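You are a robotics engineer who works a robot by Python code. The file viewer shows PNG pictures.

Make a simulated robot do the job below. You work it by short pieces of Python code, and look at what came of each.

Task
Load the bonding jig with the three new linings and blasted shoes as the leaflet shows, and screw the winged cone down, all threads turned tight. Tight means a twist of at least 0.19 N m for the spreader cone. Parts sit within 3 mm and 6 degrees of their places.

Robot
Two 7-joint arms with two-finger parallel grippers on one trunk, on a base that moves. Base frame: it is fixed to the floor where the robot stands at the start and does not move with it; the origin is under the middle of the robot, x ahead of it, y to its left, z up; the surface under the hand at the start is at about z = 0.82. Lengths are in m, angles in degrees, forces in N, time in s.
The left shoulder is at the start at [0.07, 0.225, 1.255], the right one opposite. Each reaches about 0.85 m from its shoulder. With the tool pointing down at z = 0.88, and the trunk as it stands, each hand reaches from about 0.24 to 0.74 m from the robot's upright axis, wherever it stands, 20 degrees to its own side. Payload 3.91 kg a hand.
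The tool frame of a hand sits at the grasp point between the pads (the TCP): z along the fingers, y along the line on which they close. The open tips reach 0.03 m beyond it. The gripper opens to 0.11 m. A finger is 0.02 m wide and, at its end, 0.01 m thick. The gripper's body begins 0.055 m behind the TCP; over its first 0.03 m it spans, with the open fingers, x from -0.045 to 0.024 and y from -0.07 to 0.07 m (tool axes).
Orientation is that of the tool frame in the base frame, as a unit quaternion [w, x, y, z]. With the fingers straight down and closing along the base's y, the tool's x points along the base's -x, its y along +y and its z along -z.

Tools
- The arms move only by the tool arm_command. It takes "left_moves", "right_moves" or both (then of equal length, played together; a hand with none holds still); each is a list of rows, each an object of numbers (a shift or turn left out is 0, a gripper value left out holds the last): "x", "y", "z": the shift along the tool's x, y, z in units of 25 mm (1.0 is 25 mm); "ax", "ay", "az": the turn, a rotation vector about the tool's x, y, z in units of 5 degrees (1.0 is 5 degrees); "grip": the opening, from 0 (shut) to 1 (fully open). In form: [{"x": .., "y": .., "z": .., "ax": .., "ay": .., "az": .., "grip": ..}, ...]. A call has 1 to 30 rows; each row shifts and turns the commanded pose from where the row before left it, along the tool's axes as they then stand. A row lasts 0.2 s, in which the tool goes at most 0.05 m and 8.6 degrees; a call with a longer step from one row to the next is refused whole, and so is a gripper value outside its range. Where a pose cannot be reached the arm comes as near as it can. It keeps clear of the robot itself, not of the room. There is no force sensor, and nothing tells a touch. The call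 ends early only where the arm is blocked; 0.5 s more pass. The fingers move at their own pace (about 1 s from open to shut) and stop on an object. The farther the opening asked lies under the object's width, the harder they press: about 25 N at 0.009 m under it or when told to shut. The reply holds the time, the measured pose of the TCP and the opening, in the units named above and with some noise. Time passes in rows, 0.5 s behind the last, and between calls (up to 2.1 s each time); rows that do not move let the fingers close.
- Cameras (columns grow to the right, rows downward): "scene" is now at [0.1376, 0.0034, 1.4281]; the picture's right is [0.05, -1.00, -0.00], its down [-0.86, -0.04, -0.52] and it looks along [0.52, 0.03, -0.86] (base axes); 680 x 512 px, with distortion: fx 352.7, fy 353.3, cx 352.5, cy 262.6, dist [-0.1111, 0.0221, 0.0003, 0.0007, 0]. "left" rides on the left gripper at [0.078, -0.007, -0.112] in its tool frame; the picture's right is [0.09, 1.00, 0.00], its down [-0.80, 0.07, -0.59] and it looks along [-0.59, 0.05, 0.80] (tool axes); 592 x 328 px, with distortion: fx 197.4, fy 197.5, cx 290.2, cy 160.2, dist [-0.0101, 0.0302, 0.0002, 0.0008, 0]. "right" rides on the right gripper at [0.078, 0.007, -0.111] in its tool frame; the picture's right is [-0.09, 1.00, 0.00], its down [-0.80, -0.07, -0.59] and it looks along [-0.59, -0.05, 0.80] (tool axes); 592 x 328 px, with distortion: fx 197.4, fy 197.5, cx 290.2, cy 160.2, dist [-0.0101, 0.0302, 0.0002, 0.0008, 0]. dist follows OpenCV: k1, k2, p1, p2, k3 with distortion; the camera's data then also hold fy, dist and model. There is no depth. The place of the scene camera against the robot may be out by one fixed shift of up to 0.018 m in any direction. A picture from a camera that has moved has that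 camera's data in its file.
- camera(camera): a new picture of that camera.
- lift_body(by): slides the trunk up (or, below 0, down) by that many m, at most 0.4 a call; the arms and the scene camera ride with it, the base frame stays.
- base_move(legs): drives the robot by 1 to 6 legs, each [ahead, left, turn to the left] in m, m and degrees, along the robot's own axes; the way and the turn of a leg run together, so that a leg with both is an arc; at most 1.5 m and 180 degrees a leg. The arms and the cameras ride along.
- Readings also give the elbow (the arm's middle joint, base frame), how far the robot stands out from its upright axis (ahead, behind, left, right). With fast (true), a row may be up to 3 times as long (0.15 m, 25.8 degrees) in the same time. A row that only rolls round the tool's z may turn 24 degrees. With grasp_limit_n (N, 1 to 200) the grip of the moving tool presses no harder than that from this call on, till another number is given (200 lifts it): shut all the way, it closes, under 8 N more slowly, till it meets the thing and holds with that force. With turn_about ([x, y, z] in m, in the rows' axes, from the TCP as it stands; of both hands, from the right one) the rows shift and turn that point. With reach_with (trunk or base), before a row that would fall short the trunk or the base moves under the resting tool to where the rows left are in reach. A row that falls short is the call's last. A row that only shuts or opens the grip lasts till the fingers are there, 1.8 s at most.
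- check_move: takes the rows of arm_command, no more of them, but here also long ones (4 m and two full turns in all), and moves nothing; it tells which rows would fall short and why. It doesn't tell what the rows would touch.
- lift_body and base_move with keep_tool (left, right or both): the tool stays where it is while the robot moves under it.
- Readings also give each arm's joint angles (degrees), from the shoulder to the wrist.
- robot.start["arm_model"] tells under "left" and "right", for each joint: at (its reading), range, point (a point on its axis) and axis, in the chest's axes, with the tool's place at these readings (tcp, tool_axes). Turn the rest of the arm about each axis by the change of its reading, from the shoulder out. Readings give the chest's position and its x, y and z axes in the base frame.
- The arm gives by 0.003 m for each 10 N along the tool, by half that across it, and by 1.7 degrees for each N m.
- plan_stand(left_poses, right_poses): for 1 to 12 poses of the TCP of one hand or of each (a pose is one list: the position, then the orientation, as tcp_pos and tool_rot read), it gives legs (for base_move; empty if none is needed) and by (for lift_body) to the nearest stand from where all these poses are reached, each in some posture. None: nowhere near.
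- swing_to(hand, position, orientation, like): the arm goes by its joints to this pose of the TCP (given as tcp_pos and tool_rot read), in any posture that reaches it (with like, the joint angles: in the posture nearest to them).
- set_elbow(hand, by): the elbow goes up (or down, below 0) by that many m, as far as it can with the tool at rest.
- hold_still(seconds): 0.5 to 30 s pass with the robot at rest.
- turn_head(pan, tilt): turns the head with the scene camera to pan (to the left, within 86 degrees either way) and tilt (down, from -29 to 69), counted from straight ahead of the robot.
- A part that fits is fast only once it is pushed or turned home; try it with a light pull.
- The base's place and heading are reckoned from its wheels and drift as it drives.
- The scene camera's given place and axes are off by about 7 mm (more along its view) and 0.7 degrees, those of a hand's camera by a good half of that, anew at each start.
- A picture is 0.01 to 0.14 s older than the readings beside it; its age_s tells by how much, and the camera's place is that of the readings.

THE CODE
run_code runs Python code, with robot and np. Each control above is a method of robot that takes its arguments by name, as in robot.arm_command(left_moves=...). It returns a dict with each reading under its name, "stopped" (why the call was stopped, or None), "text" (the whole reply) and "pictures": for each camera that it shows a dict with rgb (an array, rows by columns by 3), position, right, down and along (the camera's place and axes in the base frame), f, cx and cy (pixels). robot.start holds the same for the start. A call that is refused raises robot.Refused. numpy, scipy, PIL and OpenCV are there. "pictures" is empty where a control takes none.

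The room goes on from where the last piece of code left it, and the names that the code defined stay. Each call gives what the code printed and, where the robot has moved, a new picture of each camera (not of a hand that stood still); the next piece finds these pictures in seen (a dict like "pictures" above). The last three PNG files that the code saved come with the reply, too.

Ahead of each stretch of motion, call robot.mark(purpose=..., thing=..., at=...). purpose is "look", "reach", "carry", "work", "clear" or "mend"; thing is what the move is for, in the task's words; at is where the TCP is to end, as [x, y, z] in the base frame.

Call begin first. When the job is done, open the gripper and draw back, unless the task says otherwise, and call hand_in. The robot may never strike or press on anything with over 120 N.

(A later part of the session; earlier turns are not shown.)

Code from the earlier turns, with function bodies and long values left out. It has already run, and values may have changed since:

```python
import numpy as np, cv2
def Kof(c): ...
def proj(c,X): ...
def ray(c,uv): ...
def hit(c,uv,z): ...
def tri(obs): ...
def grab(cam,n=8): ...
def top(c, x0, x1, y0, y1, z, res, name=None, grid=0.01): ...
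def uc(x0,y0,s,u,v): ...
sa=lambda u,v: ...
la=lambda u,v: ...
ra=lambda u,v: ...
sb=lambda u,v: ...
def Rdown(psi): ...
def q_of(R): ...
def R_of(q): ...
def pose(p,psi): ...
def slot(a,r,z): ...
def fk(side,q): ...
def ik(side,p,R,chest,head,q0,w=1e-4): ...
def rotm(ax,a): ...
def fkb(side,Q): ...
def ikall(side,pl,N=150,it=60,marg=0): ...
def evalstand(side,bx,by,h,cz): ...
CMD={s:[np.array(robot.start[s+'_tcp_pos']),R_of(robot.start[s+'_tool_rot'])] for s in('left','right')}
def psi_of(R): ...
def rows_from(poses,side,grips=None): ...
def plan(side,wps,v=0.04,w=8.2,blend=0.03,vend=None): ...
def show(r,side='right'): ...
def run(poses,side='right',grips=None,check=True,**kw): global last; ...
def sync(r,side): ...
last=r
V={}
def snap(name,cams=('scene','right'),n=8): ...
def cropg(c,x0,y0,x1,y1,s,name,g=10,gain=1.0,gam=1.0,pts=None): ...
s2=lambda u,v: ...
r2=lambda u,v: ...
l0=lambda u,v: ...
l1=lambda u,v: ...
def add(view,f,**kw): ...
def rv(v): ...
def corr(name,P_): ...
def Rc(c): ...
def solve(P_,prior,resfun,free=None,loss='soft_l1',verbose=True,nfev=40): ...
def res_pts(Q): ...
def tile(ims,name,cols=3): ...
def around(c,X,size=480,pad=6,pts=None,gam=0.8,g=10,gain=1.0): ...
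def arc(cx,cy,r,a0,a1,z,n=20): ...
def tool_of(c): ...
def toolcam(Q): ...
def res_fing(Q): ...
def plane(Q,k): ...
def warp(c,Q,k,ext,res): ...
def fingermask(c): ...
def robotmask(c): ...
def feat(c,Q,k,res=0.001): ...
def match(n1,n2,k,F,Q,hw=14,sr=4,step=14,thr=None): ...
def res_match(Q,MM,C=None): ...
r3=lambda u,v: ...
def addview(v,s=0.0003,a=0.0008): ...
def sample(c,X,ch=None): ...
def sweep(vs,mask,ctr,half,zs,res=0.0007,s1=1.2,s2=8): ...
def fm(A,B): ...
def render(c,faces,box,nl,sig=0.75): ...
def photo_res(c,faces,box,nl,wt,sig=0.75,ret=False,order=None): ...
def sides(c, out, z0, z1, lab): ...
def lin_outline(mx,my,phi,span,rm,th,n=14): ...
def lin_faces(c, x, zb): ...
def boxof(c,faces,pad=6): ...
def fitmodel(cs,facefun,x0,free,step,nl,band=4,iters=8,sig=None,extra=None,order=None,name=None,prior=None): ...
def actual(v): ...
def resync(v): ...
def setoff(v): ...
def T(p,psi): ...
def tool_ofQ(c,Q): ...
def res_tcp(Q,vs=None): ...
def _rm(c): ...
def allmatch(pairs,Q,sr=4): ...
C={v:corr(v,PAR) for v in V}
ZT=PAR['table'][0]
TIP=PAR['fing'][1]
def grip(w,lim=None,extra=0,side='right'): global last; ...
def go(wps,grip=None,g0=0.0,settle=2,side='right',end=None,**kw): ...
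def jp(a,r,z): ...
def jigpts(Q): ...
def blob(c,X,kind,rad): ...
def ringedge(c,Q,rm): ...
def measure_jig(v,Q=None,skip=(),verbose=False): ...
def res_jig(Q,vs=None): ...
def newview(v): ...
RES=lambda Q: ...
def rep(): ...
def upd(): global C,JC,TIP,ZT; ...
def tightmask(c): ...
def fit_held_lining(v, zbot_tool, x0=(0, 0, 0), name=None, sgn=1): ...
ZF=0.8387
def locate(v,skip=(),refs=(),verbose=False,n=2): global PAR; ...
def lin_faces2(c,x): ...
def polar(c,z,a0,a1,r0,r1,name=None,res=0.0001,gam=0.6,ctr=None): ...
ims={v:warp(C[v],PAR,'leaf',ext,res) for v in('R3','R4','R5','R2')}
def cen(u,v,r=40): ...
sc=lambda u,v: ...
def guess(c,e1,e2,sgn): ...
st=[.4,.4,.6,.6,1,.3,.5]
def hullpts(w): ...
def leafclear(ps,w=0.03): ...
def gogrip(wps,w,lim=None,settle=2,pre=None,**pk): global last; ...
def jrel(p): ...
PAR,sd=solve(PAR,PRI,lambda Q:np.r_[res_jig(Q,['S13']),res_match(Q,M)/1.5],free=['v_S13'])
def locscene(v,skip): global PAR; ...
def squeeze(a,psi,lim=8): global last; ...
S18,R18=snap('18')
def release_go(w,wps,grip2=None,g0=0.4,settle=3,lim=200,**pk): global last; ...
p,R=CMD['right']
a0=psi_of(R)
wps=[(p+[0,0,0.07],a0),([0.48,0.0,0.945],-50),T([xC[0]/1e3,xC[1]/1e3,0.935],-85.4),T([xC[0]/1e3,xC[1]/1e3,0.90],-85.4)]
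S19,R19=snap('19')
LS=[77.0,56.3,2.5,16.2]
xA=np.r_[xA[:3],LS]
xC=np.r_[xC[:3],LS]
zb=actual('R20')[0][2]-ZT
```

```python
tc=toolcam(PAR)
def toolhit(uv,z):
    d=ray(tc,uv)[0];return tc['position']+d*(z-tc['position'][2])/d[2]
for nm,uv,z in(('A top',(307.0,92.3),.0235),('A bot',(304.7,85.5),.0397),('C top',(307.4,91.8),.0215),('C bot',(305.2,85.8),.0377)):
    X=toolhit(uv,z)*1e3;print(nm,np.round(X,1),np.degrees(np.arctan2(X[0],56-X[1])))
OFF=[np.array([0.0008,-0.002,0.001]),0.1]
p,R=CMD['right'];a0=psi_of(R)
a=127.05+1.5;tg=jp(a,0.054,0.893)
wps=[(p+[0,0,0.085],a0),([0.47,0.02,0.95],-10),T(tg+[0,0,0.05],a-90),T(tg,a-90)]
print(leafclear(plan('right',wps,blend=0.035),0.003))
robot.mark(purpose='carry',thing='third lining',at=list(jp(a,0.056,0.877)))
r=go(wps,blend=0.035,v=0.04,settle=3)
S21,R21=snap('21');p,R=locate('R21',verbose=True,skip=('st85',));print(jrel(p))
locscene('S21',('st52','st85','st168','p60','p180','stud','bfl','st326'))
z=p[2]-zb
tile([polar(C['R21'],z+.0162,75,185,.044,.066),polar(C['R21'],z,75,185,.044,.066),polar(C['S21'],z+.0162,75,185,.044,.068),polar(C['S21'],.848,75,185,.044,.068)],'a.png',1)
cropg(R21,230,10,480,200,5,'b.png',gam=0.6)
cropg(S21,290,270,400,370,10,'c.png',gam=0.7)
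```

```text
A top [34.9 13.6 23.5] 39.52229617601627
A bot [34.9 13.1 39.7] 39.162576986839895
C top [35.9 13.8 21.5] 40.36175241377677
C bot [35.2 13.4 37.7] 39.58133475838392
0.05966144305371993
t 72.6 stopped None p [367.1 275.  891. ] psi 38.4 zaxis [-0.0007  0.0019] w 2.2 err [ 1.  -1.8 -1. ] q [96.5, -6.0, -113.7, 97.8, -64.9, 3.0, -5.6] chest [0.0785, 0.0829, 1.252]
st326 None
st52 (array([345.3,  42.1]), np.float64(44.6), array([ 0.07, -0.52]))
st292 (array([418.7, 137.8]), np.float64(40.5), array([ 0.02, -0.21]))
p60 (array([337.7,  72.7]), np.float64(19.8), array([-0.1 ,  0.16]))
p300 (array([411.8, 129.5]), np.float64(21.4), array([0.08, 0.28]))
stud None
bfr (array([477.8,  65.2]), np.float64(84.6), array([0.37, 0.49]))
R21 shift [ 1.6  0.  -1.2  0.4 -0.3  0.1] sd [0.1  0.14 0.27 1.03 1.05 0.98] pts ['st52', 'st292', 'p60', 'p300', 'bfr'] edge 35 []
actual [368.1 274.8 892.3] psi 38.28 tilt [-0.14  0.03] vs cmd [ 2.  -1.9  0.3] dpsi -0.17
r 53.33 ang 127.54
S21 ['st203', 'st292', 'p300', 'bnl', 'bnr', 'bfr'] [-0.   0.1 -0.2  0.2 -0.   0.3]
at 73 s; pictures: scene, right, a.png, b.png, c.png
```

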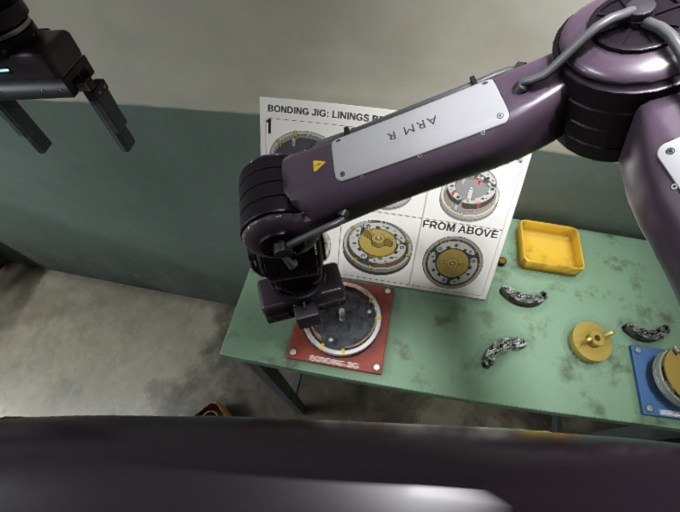

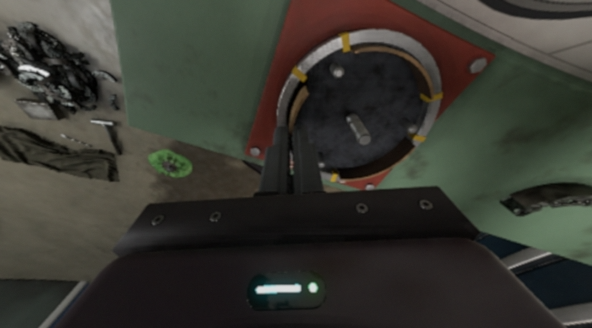

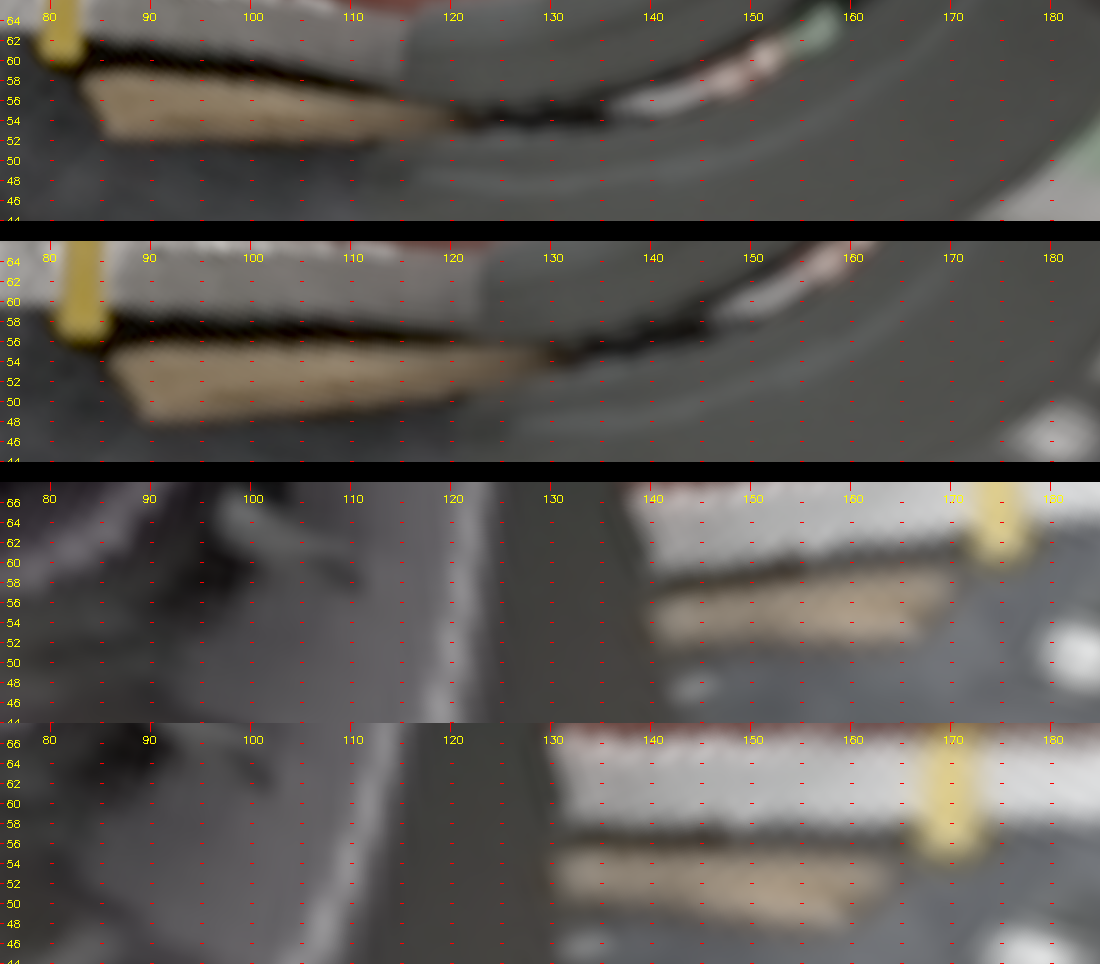

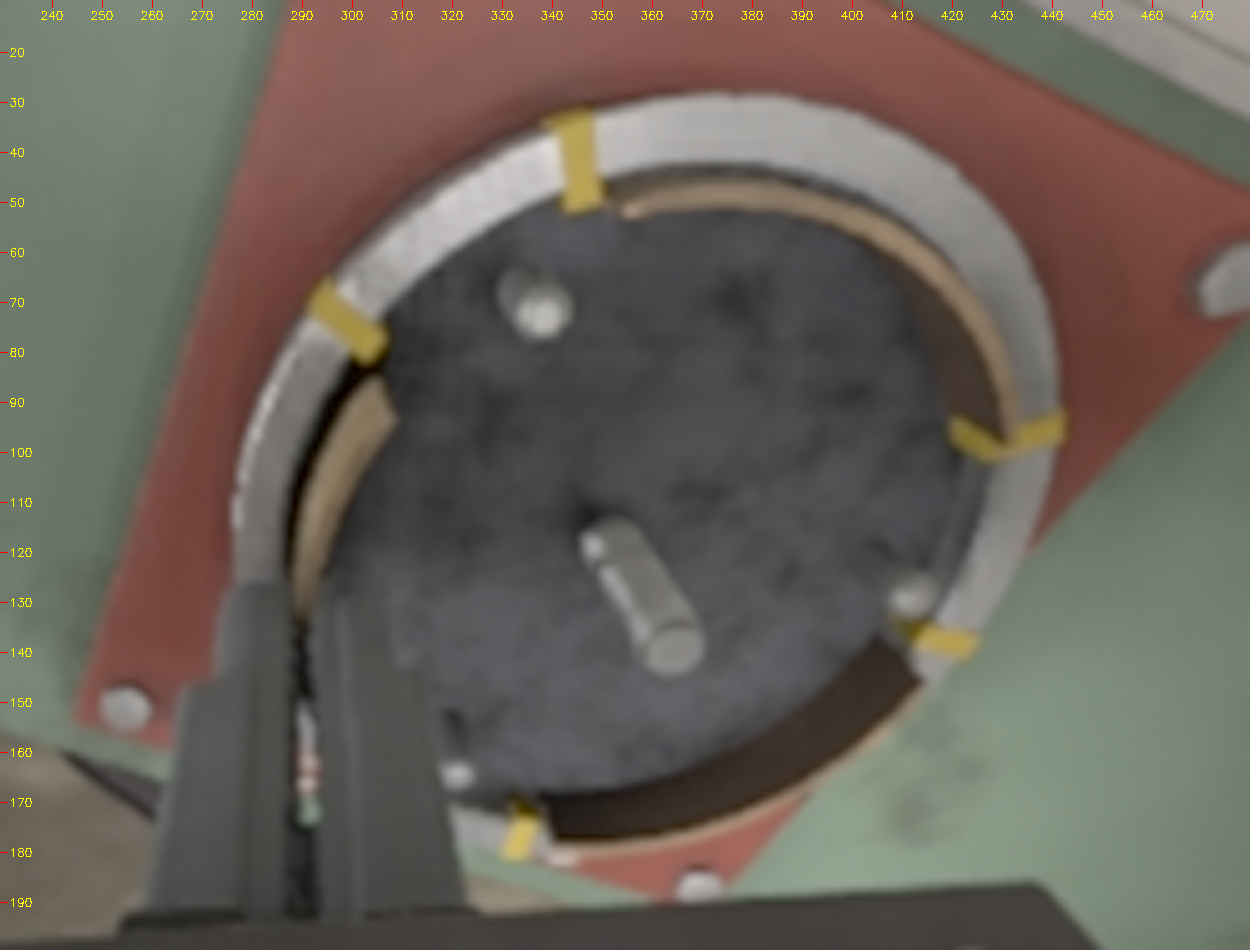

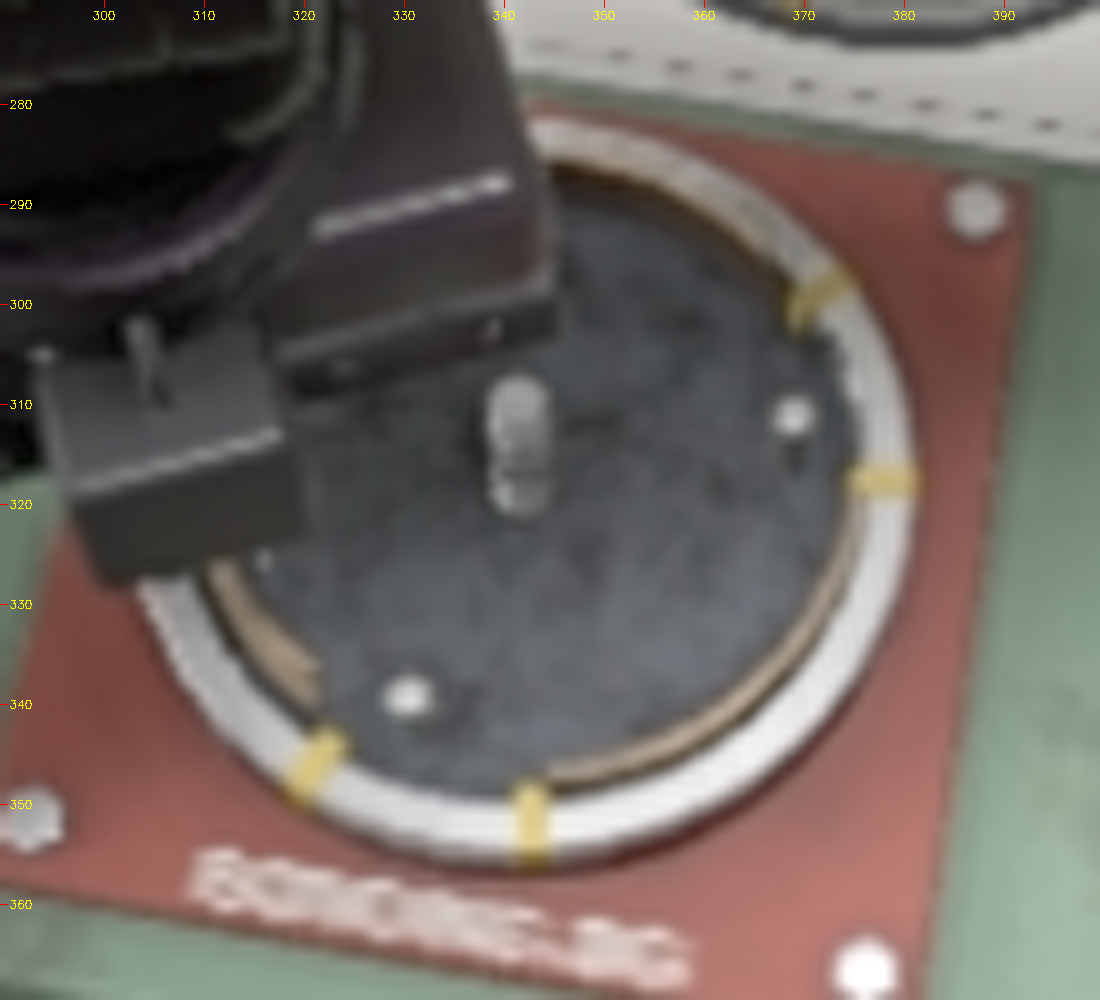

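```python
OFF=[np.array([0.0016,-0.0019,0.0005]),-0.1]
a=128.6
r=go([T(jp(a,0.0532,0.887),a-90),T(jp(a,0.0532,0.8785),a-90),T(jp(a,0.0568,0.878),a-90),T(jp(a,0.0568,0.877),a-90)],v=0.004,blend=0.002,settle=3)
S22,R22=snap('22');p,R=locate('R22',skip=('st85','st326','p180','st168','st203'));print(jrel(p))
locscene('S22',('st52','st85','st168','p60','p180','stud','bfl','st326'))
z=p[2]-zb
tile([polar(C['R22'],z+.0162,75,185,.044,.066),polar(C['R22'],z,75,185,.044,.066),polar(C['R22'],.8478,75,185,.044,.066),polar(C['S22'],z+.0162,75,185,.044,.068)],'a.png',1)
tile([cropg(V[v],270,70,330,160,8,None,5,gam=0.5) for v in('R21','R22')],'b.png',2)
```

```text
t 74.5 stopped None p [366.4 275.  879. ] psi 38.9 zaxis [ 0.0051 -0.0024] w 2.2 err [ 2.9 -3.8  2.5] q [95.0, -7.3, -115.1, 96.2, -64.2, 1.9, -6.4] chest [0.0791, 0.083, 1.2508]
R22 shift [ 2.5  0.7 -0.   0.5 -0.2 -0.2] sd [0.09 0.13 0.24 1.03 0.98 0.97] pts ['st52', 'st292', 'p60', 'p300', 'stud', 'bfr'] edge 32 []
actual [367.1 274.6 877.9] psi 38.82 tilt [ 0.28 -0.24] vs cmd [ 3.5 -4.2  1.4] dpsi 0.12
r 53.78 ang 128.57
S22 ['st203', 'st292', 'p300', 'bnl', 'bnr', 'bfr'] [ 0.   0.1 -0.   0.1  0.2  0.3]
at 75 s; pictures: scene, right, a.png, b.png
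```

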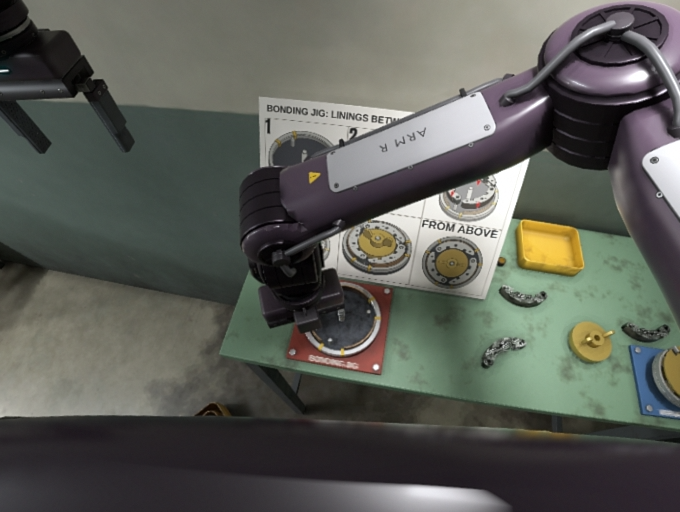

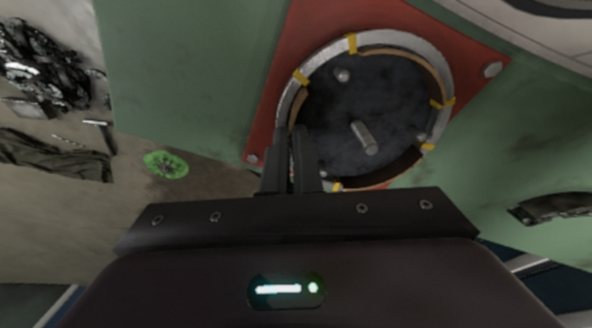

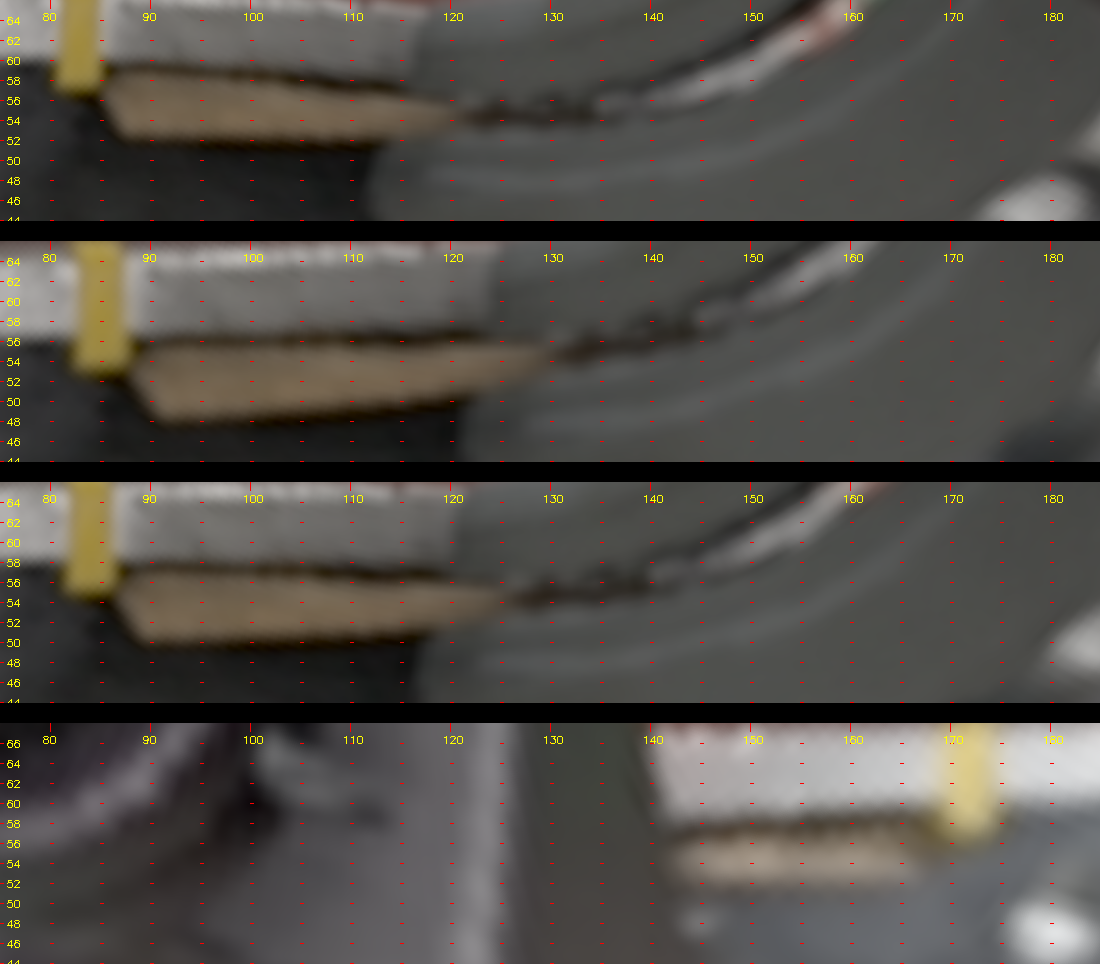

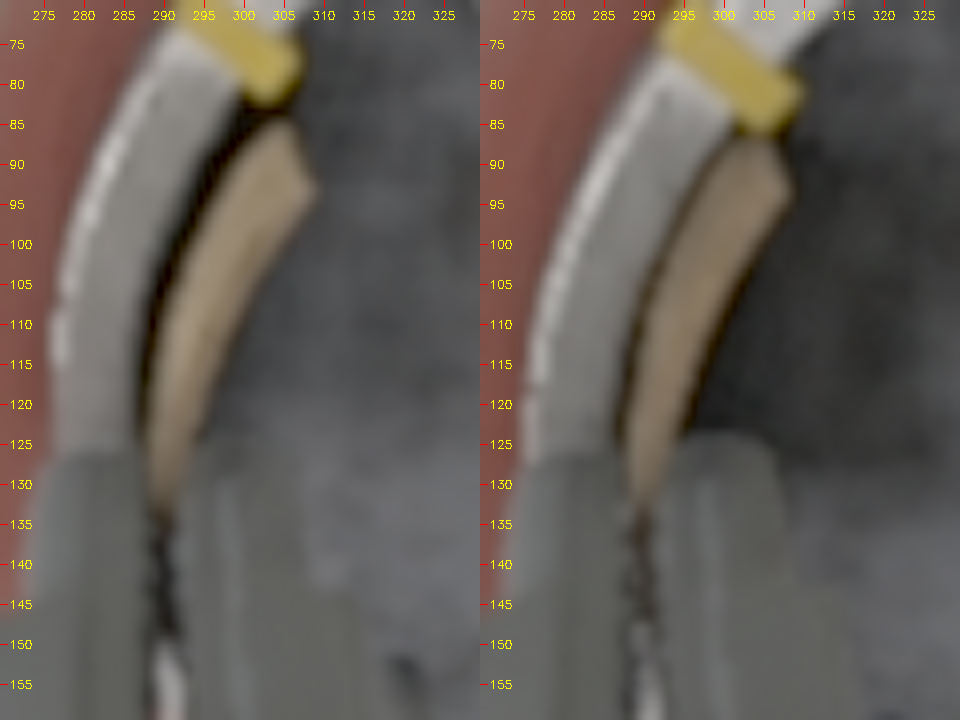

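```python
a=128.3
r=go([T(jp(a,0.0555,0.8812),a-90),T(jp(a,0.0568,0.8812),a-90),T(jp(a,0.0568,0.8782),a-90)],v=0.0015,blend=0.0005,settle=3)
S23,R23=snap('23');p,R=locate('R23',skip=('st85','st326','p180','st168','st203'));print(jrel(p))
locscene('S23',('st52','st85','st168','p60','p180','stud','bfl','st326'))
z=p[2]-zb
tile([polar(C['R23'],z+.0162,75,185,.044,.066),polar(C['R23'],.8478,75,185,.044,.066),polar(C['S23'],z+.0162,75,185,.044,.068)],'a.png',1)
tile([cropg(V[v],270,70,330,160,8,None,5,gam=0.5) for v in('R22','R23')],'b.png',2)
```

```text
t 76.6 stopped None p [363.5 275.4 877.8] psi 38.5 zaxis [0.0063 0.0001] w 2.3 err [-0.3 -3.6  0.1] q [95.5, -7.6, -115.7, 96.4, -63.2, 2.1, -5.6] chest [0.0782, 0.0816, 1.2523]
R23 shift [ 0.9  0.3 -1.4  0.1 -0.7 -0.5] sd [0.08 0.14 0.23 0.99 1.02 0.94] pts ['st52', 'st292', 'p60', 'p300', 'stud', 'bfr'] edge 31 []
actual [365.5 276.3 878. ] psi 38.49 tilt [ 0.27 -0.02] vs cmd [ 1.7 -2.7  0.3] dpsi 0.09
r 56.15 ang 128.73
S23 ['st203', 'st292', 'p300', 'bnl', 'bnr', 'bfr'] [ 0.   0.1 -0.1  0.2  0.1  0.4]
at 77 s; pictures: scene, a.png, b.png
```

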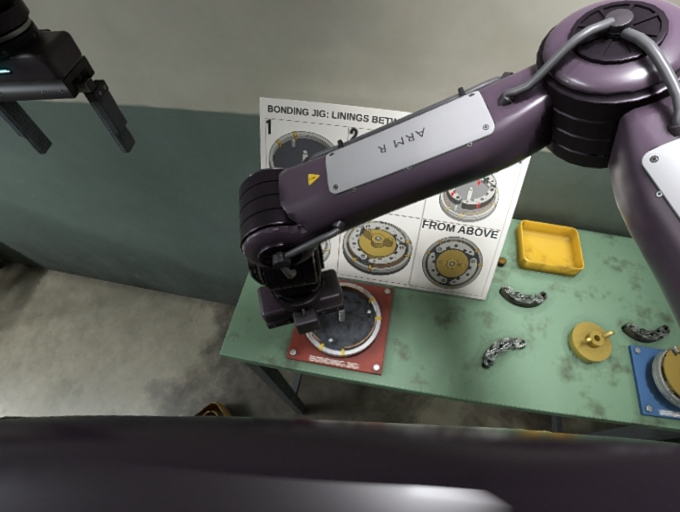

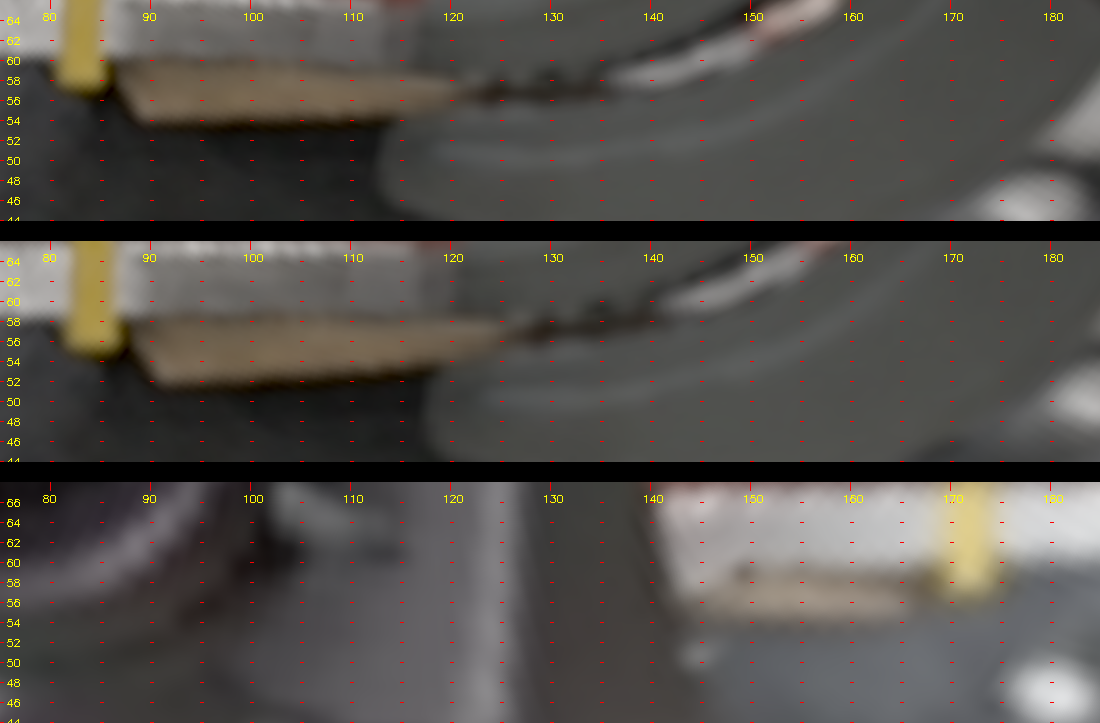

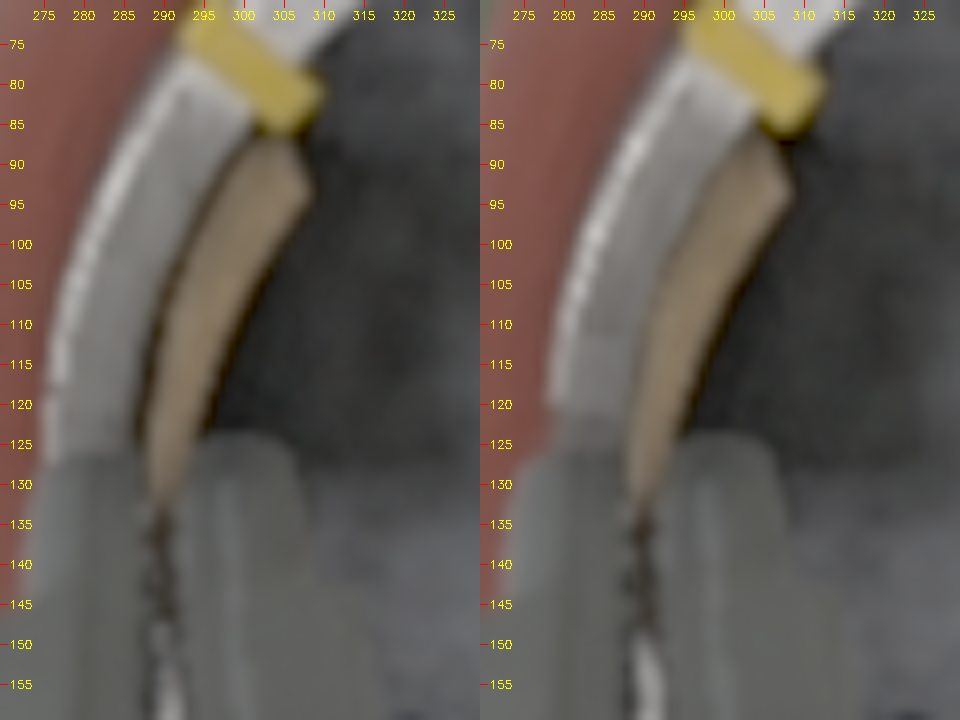

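```python
robot.mark(purpose='clear',thing='third lining',at=list(jp(128.5,0.0565,0.878)))
r=grip(0.021)
S24,R24=snap('24');p,R=locate('R24',skip=('st85','st326','p180','st168','st203'));print(jrel(p))
locscene('S24',('st52','st85','st168','p60','p180','stud','bfl','st326'))
tile([polar(C['R24'],ZF+.0162,75,185,.044,.066),polar(C['R24'],.8478,75,185,.044,.066),polar(C['S24'],ZF+.0162,75,185,.044,.068),polar(C['R24'],ZF+.0162,-45,65,.044,.066),polar(C['R21'],ZF,195,305,.044,.066),polar(C['R21'],ZF+.0162,195,305,.044,.066)],'a.png',1)
cropg(R24,260,20,480,200,6,'b.png',gam=0.6)
```

```text
t 77.7 stopped None p [364.1 276.6 877.2] psi 38.5 zaxis [ 0.0044 -0.0006] w 21.2 err [ 0.3 -2.4 -0.5] q [95.4, -7.8, -115.7, 96.2, -63.3, 2.2, -5.6] chest [0.0788, 0.0841, 1.2527]
R24 shift [ 1.3  0.  -0.2 -0.3 -0.8 -0.2] sd [0.08 0.13 0.21 0.99 1.06 0.94] pts ['st52', 'st292', 'p60', 'p300', 'stud', 'bfr'] edge 35 []
actual [364.7 277.3 877.9] psi 38.47 tilt [ 0.11 -0.07] vs cmd [ 0.9 -1.7  0.2] dpsi 0.07
r 57.36 ang 128.72
S24 ['st203', 'st292', 'p300', 'bnl', 'bnr', 'bfr'] [ 0.1  0.2 -0.1  0.2  0.2  0.1]
at 78 s; pictures: scene, right, a.png, b.png
```

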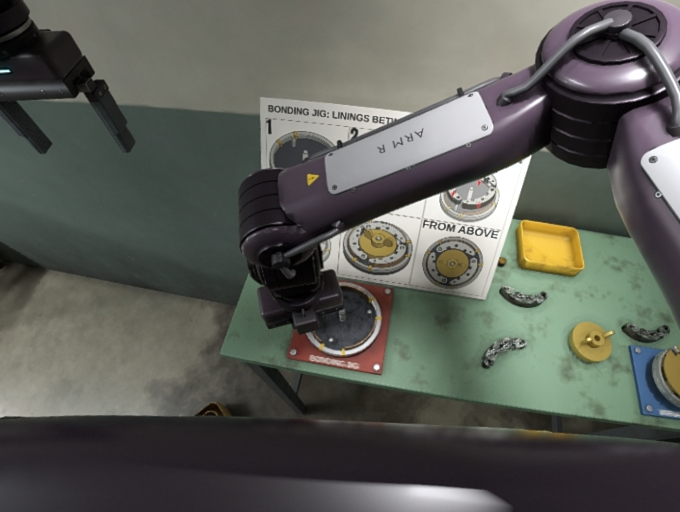

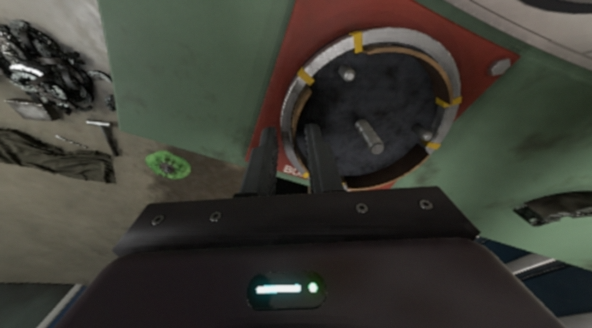

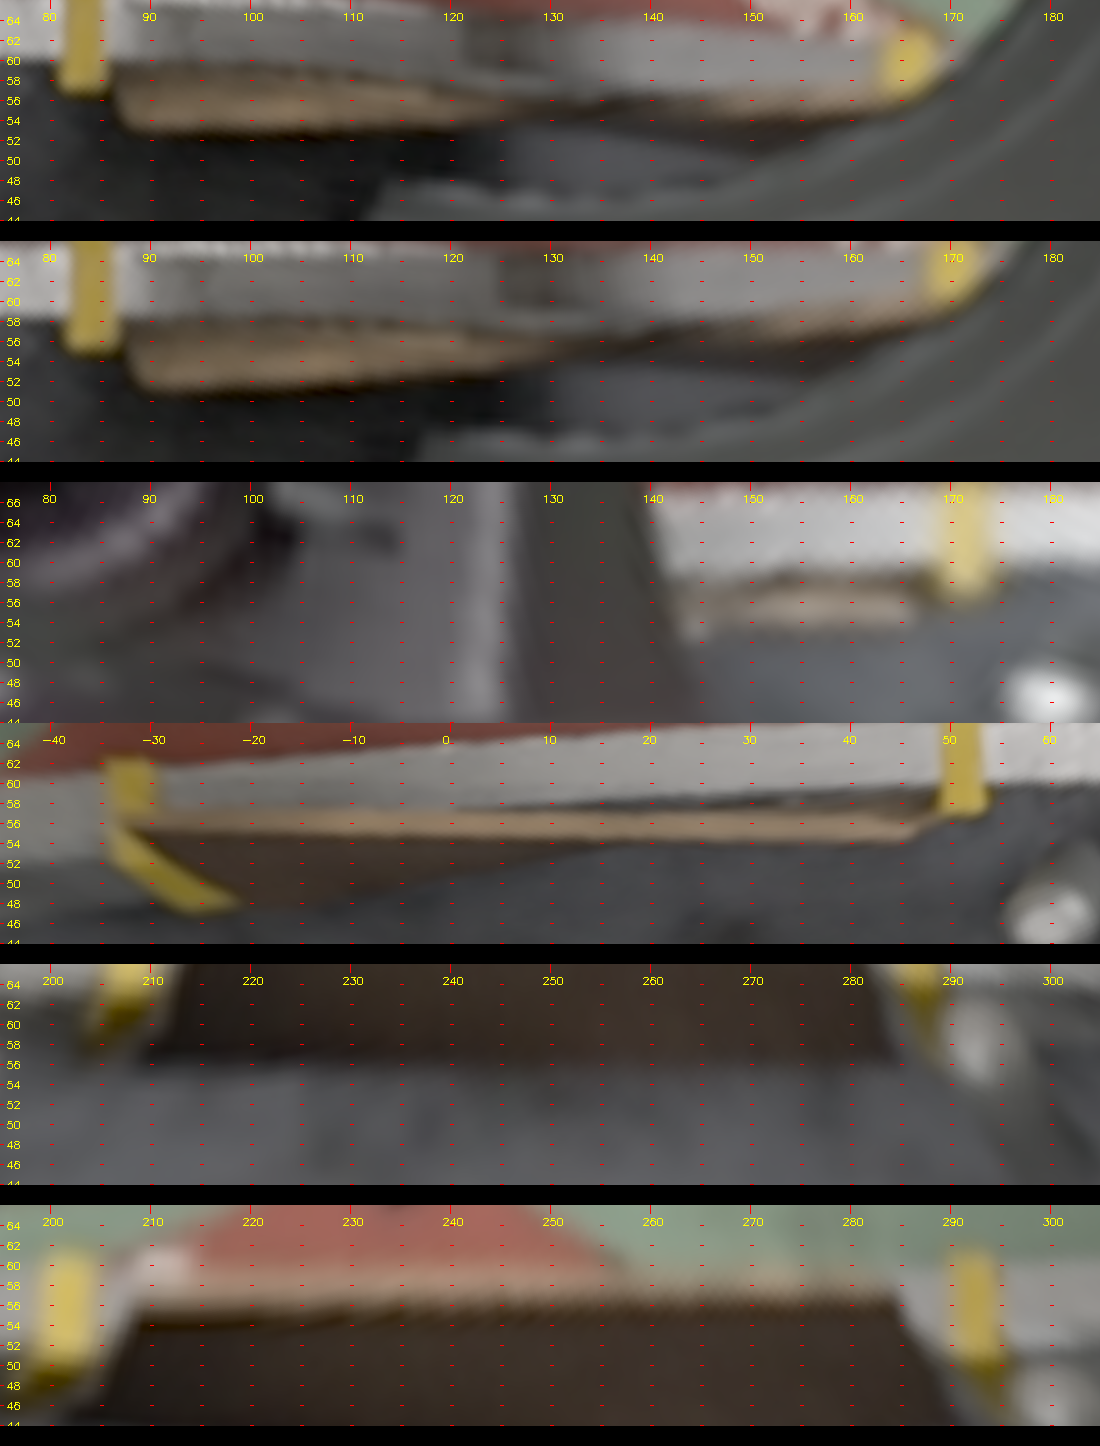

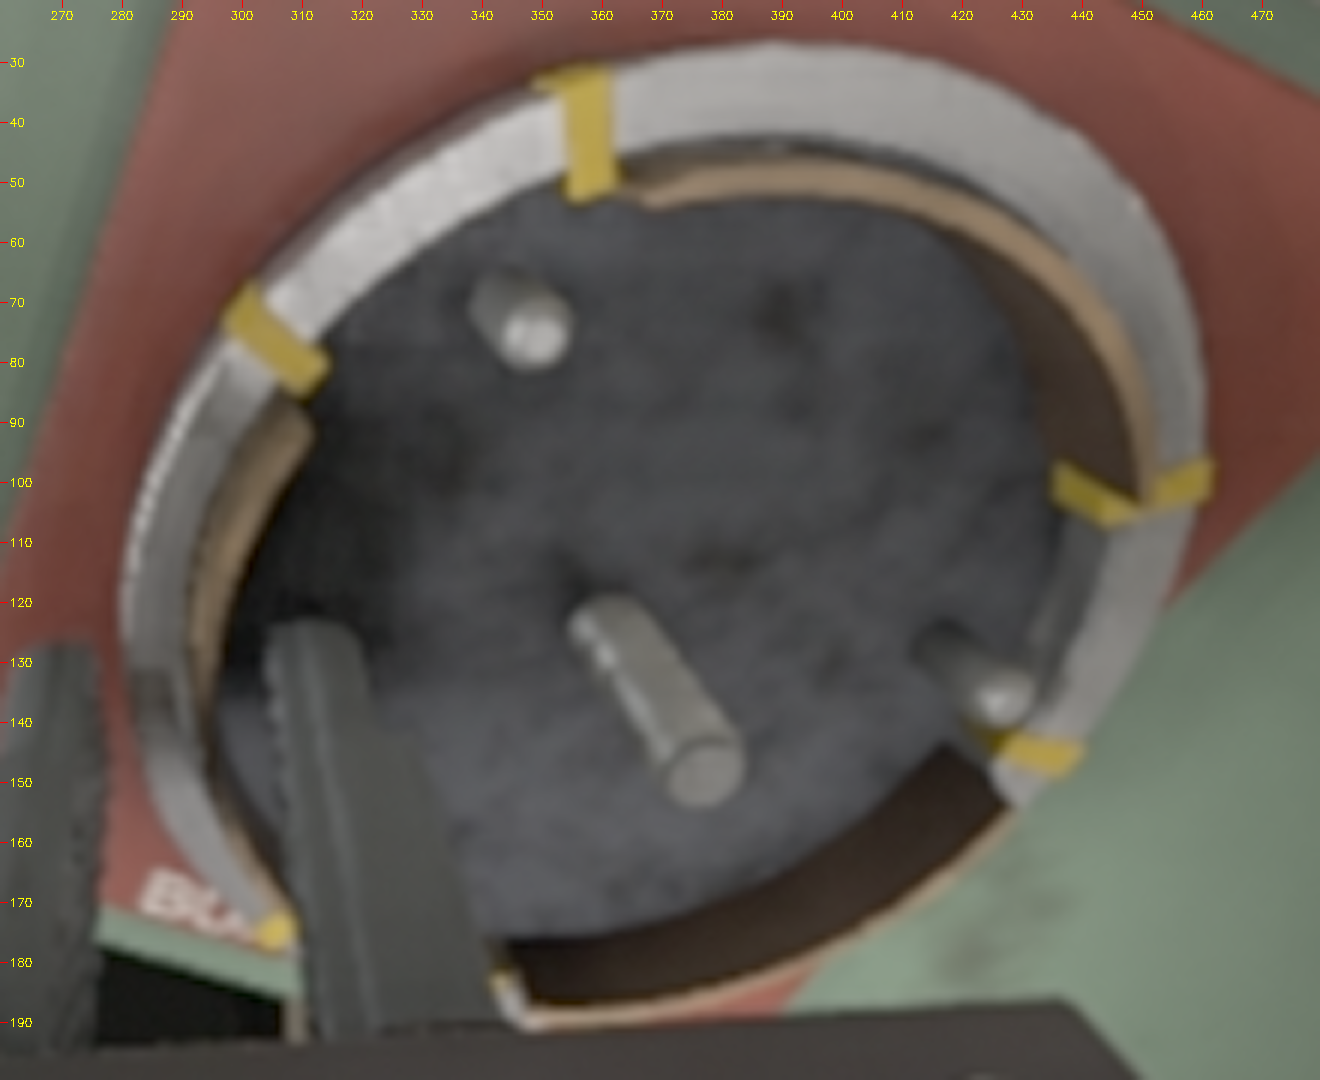

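```python
OFF=[np.array([0.0012,-0.0019,0.0005]),0.05]
robot.mark(purpose='work',thing='third lining',at=list(jp(127.05,0.0605,0.8715)))
a=127.5
ps=plan('right',[T(jp(a,0.0605,0.8785),a-90),T(jp(a,0.0605,ZF+0.004+TIP),a-90)],v=0.004,blend=0.002)
r=robot.arm_command(right_moves=rows_from(ps,'right')+[{},{'grip':0.0}],grasp_limit_n=8);last=r;CMD['right']=[ps[-1][0].copy(),ps[-1][1].copy()];show(r)
S25,R25=snap('25',n=4);p,R=locate('R25',skip=('st85','st326','p180','st168','st203'));print(jrel(p))
tile([polar(C['R25'],ZF+.0162,75,185,.044,.066),polar(C['R25'],.8478,75,185,.044,.066)],'a.png',1)
# shoes on the table, from above at their top height
zs=ZT+0.016
tile([top(C[v],0.40,0.50,-0.09,0.01,zs,0.00025,None,0.01) for v in('S2','L0','R0','R1')]+[top(C[v],0.53,0.63,-0.11,-0.01,zs,0.00025,None,0.01) for v in('S2','L0','R0','R1')]+[top(C[v],0.53,0.63,-0.34,-0.24,zs,0.00025,None,0.01) for v in('R19','R20','R0','R1')],'b.png',4)
```

```text
t 83.8 stopped None p [364.3 281.2 871. ] psi 37.4 zaxis [-0.0013 -0.0025] w 10.4 err [ 1.7 -1.2 -0. ] q [94.3, -8.6, -116.2, 94.3, -63.0, 2.3, -5.4] chest [0.0789, 0.0817, 1.252]
R25 shift [ 1.9  1.  -1.4  0.6 -0.9 -0.4] sd [0.08 0.15 0.21 1.01 1.05 0.91] pts ['st52', 'st292', 'p60', 'p300', 'stud', 'bfr'] edge 29 []
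actual [364.6 281.1 871. ] psi 37.40 tilt [-0.23 -0.23] vs cmd [ 2.1 -1.3  0. ] dpsi -0.05
r 60.46 ang 126.48
at 89 s; pictures: scene, right, a.png, b.png
```

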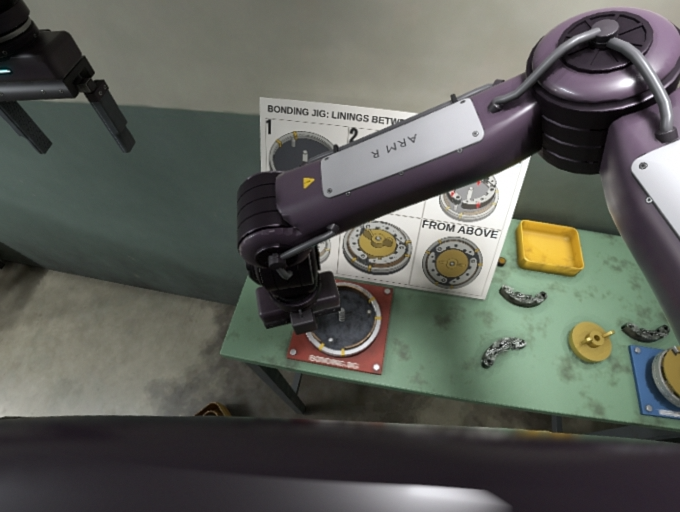

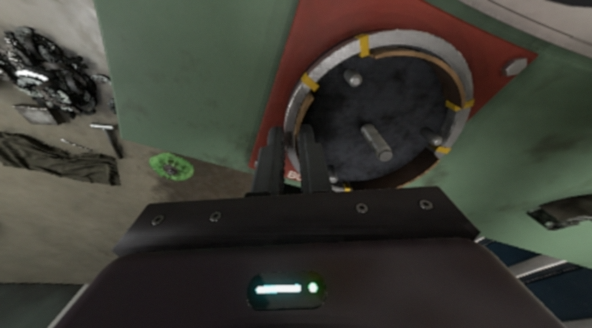

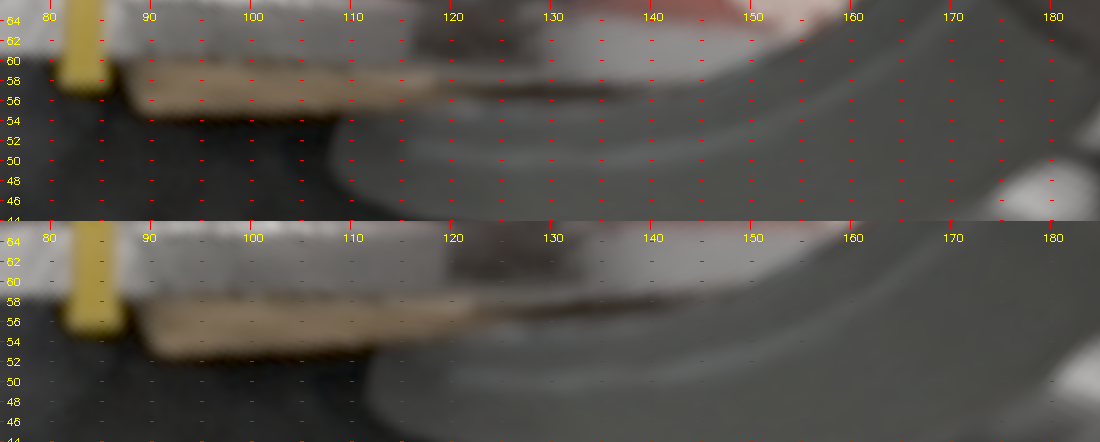

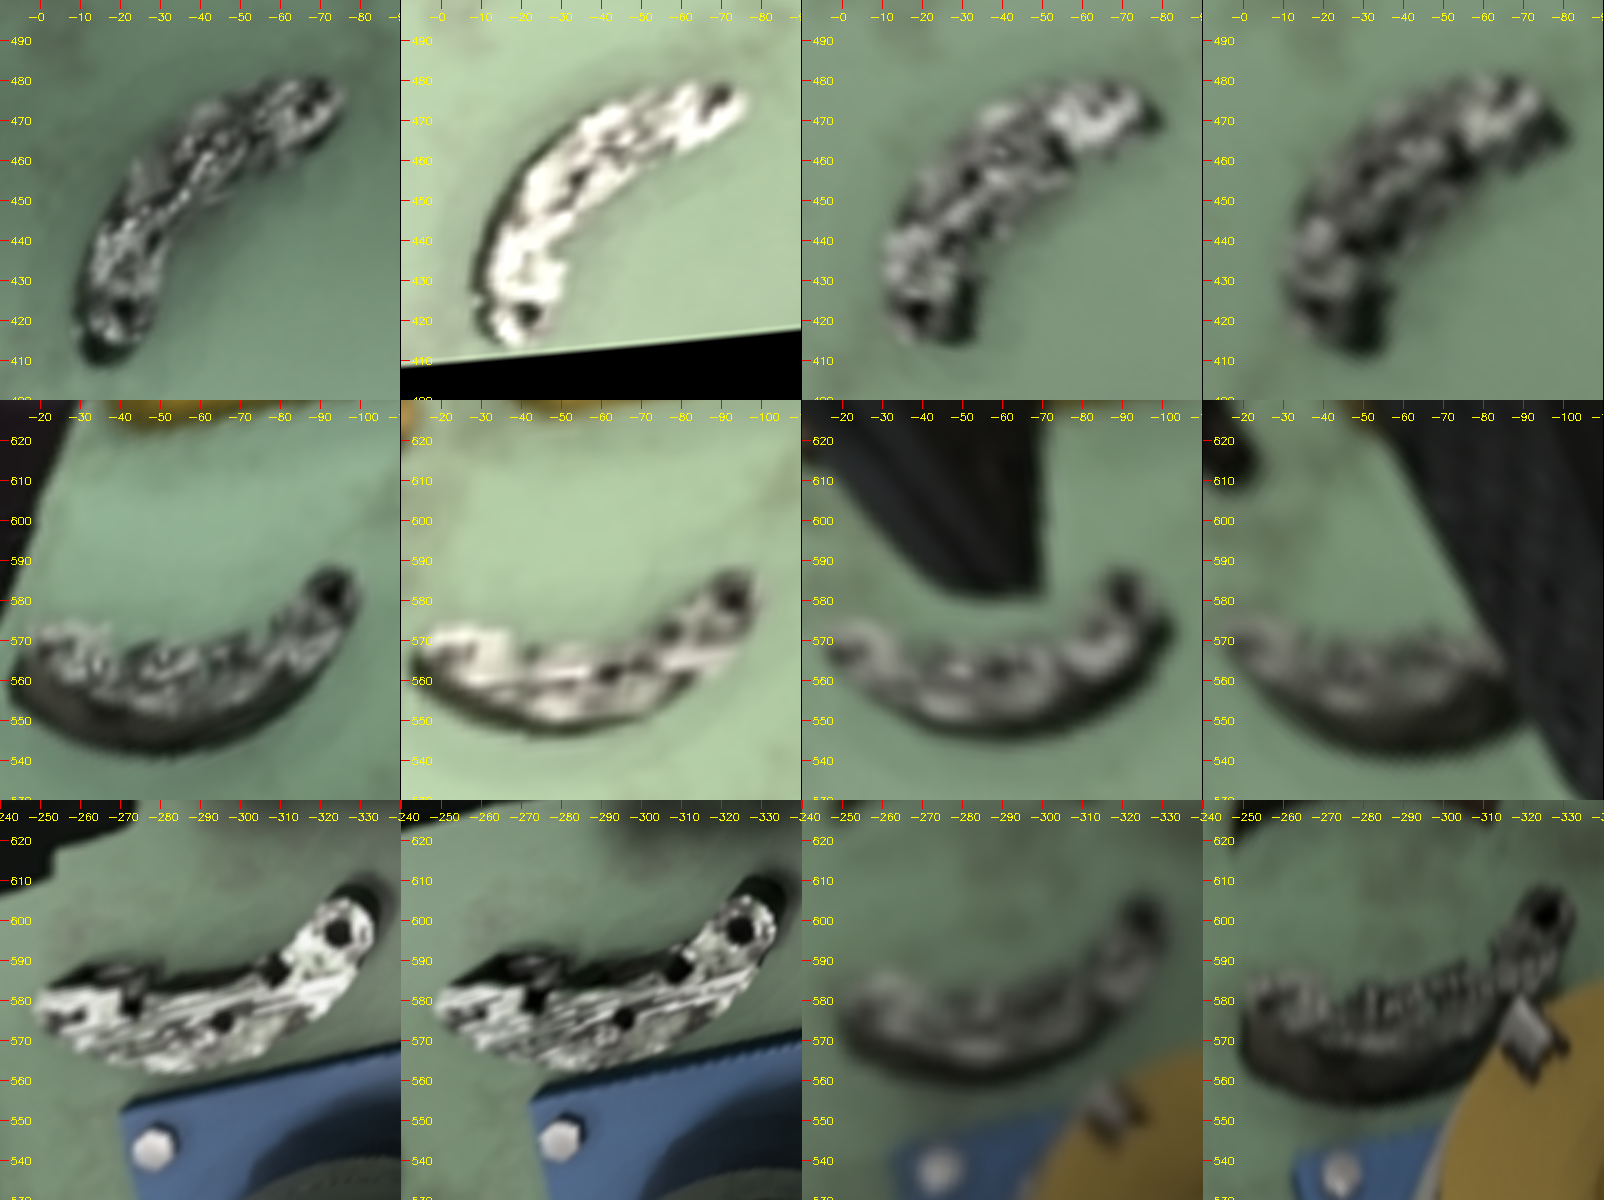

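```python
im=ims['R3'][0][::-1,::-1].copy()*1.3
g=im[...,2];bgl=cv2.GaussianBlur(g,(0,0),1)
yy,xx=np.mgrid[:g.shape[0],:g.shape[1]];rr=np.hypot(xx-630,yy-745)
m=((bgl>112)&(rr>286)&(rr<431)).astype(np.uint8);n,lab=cv2.connectedComponents(m);mm=(lab==lab[850,1000]).astype(np.uint8)
cs,hier=cv2.findContours(mm,cv2.RETR_CCOMP,cv2.CHAIN_APPROX_NONE)
def toshoe(p):
    d=(np.asarray(p,float)-[630,745])*[1,-1]*0.128e-3;a=-np.arctan2(745-631,972-630);return d@rv([0,0,a])[:2,:2].T
big=max(cs,key=cv2.contourArea);SH=toshoe(cv2.approxPolyDP(big,2.0,True)[:,0])
if np.sum(SH[:,0]*np.roll(SH[:,1],-1)-SH[:,1]*np.roll(SH[:,0],-1))<0: SH=SH[::-1]
print(np.round(np.c_[np.hypot(*SH.T)*1e3,np.degrees(np.arctan2(SH[:,1],SH[:,0]))],1).tolist())
HOLES=[]
for c_ in cs:
    if c_ is not big and cv2.contourArea(c_)>200:
        M_=cv2.moments(c_);ctr=toshoe([M_['m10']/M_['m00'],M_['m01']/M_['m00']]);print(np.round(ctr*1e3,1),'dia',2*np.sqrt(M_['m00']/np.pi)*.128);HOLES.append(ctr)
HOLES=[(np.array([0.0462,0]),0.0042),(toshoe([940,909]),0.003),(toshoe([745,1098]),0.002)];print(HOLES)
RP=0.0462
def shoe_xy(x,P2):  # x: pivot x,y (mm), heading of centre->pivot (deg)
    return (np.asarray(P2)-[RP,0])@rv([0,0,np.radians(x[2])])[:2,:2].T+np.array(x[:2])/1e3
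def circ(c,r,n=14): a=np.linspace(0,2*np.pi,n,endpoint=False);return c+r*np.c_[np.cos(a),np.sin(a)]
def shoe_faces(c,x):  # x: px,py,th,height,zbottom(mm),pivot hole dia
    o=shoe_xy(x,SH);zb_=x[4]/1e3;zt=zb_+x[3]/1e3
    f=sides(c,o,zb_,zt,2)+[(1,np.c_[o,np.full(len(o),zt)])]
    for i,(h,r_) in enumerate(HOLES):
        q=shoe_xy(x,circ(h,x[5]/2e3 if i==0 else r_));f.append((3,np.c_[q,np.full(len(q),zt)]))
    return f
sst=[.4,.4,.6,.6,.5,.4]
x1=fitmodel([C[v] for v in('S2','S0','L1','R0','R1','S6')],shoe_faces,[422,-21.5,101,17,ZT*1e3,8],[0,1,2,3],sst,4,order=[2,2,2,0],name='a.png')
x2=fitmodel([C[v] for v in('S6','S0','L0','R0')],shoe_faces,[581,-92,243,17,ZT*1e3,8],[0,1,2,3],sst,4,order=[2,2,2,0],name='b.png')
x3=fitmodel([C[v] for v in('R19','R20','R0','L0','S6')],shoe_faces,[599,-325,250,17,ZT*1e3,8],[0,1,2,3,5],sst,4,band=3,order=[2,2,2,0],name='c.png')
```

```text
[[52.3, 5.7], [49.9, 8.4], [47.0, 9.9], [43.6, 9.6], [41.1, 8.2], [40.1, 7.1], [39.4, 5.1], [38.5, -9.3], [38.1, -15.9], [38.8, -17.1], [42.1, -17.6], [43.3, -18.8], [43.5, -20.1], [43.3, -27.5], [42.3, -28.9], [38.9, -29.4], [38.0, -30.7], [37.8, -39.9], [37.9, -49.3], [37.8, -55.5], [38.3, -69.5], [39.5, -71.1], [42.7, -71.6], [43.9, -72.9], [44.3, -78.2], [43.8, -80.0], [43.1, -80.8], [40.0, -81.8], [39.4, -83.0], [41.0, -88.5], [42.2, -94.7], [47.6, -102.9], [50.2, -102.9], [52.5, -101.4], [53.1, -100.4], [54.2, -97.0], [54.7, -87.8], [54.3, -85.7], [54.8, -79.7], [54.5, -77.7], [54.9, -75.5], [54.4, -72.1], [54.8, -69.9], [54.5, -64.0], [55.0, -60.5], [54.9, -54.7], [54.8, -45.1], [54.9, -35.5], [54.8, -30.3], [54.9, -23.4], [54.8, -15.9], [54.6, -7.8], [53.5, -5.3], [53.9, 1.4], [53.6, 3.2]]
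[ -0.3 -47.5] dia 4.513372233537668
[ 31.1 -32.5] dia 6.673658333815782
[46.1 -0.4] dia 5.9917745520270795
[(array([0.0462, 0.    ]), 0.0042), (array([ 0.0310055 , -0.03246268]), 0.003), (array([-0.00032382, -0.04752018]), 0.002)]
fit [421.73 -20.46  93.16  18.42 820.75   8.  ] rms 17.0 sd [0.08 0.08 0.13 0.14]
fit [579.31 -91.43 236.4   19.21 820.75   8.  ] rms 14.2 sd [0.13 0.07 0.17 0.2 ]
fit [ 598.17 -325.5   241.73   18.2   820.75    7.39] rms 28.0 sd [0.09 0.07 0.1  0.17 0.16]
at 89 s; pictures: a.png, b.png, c.png
```

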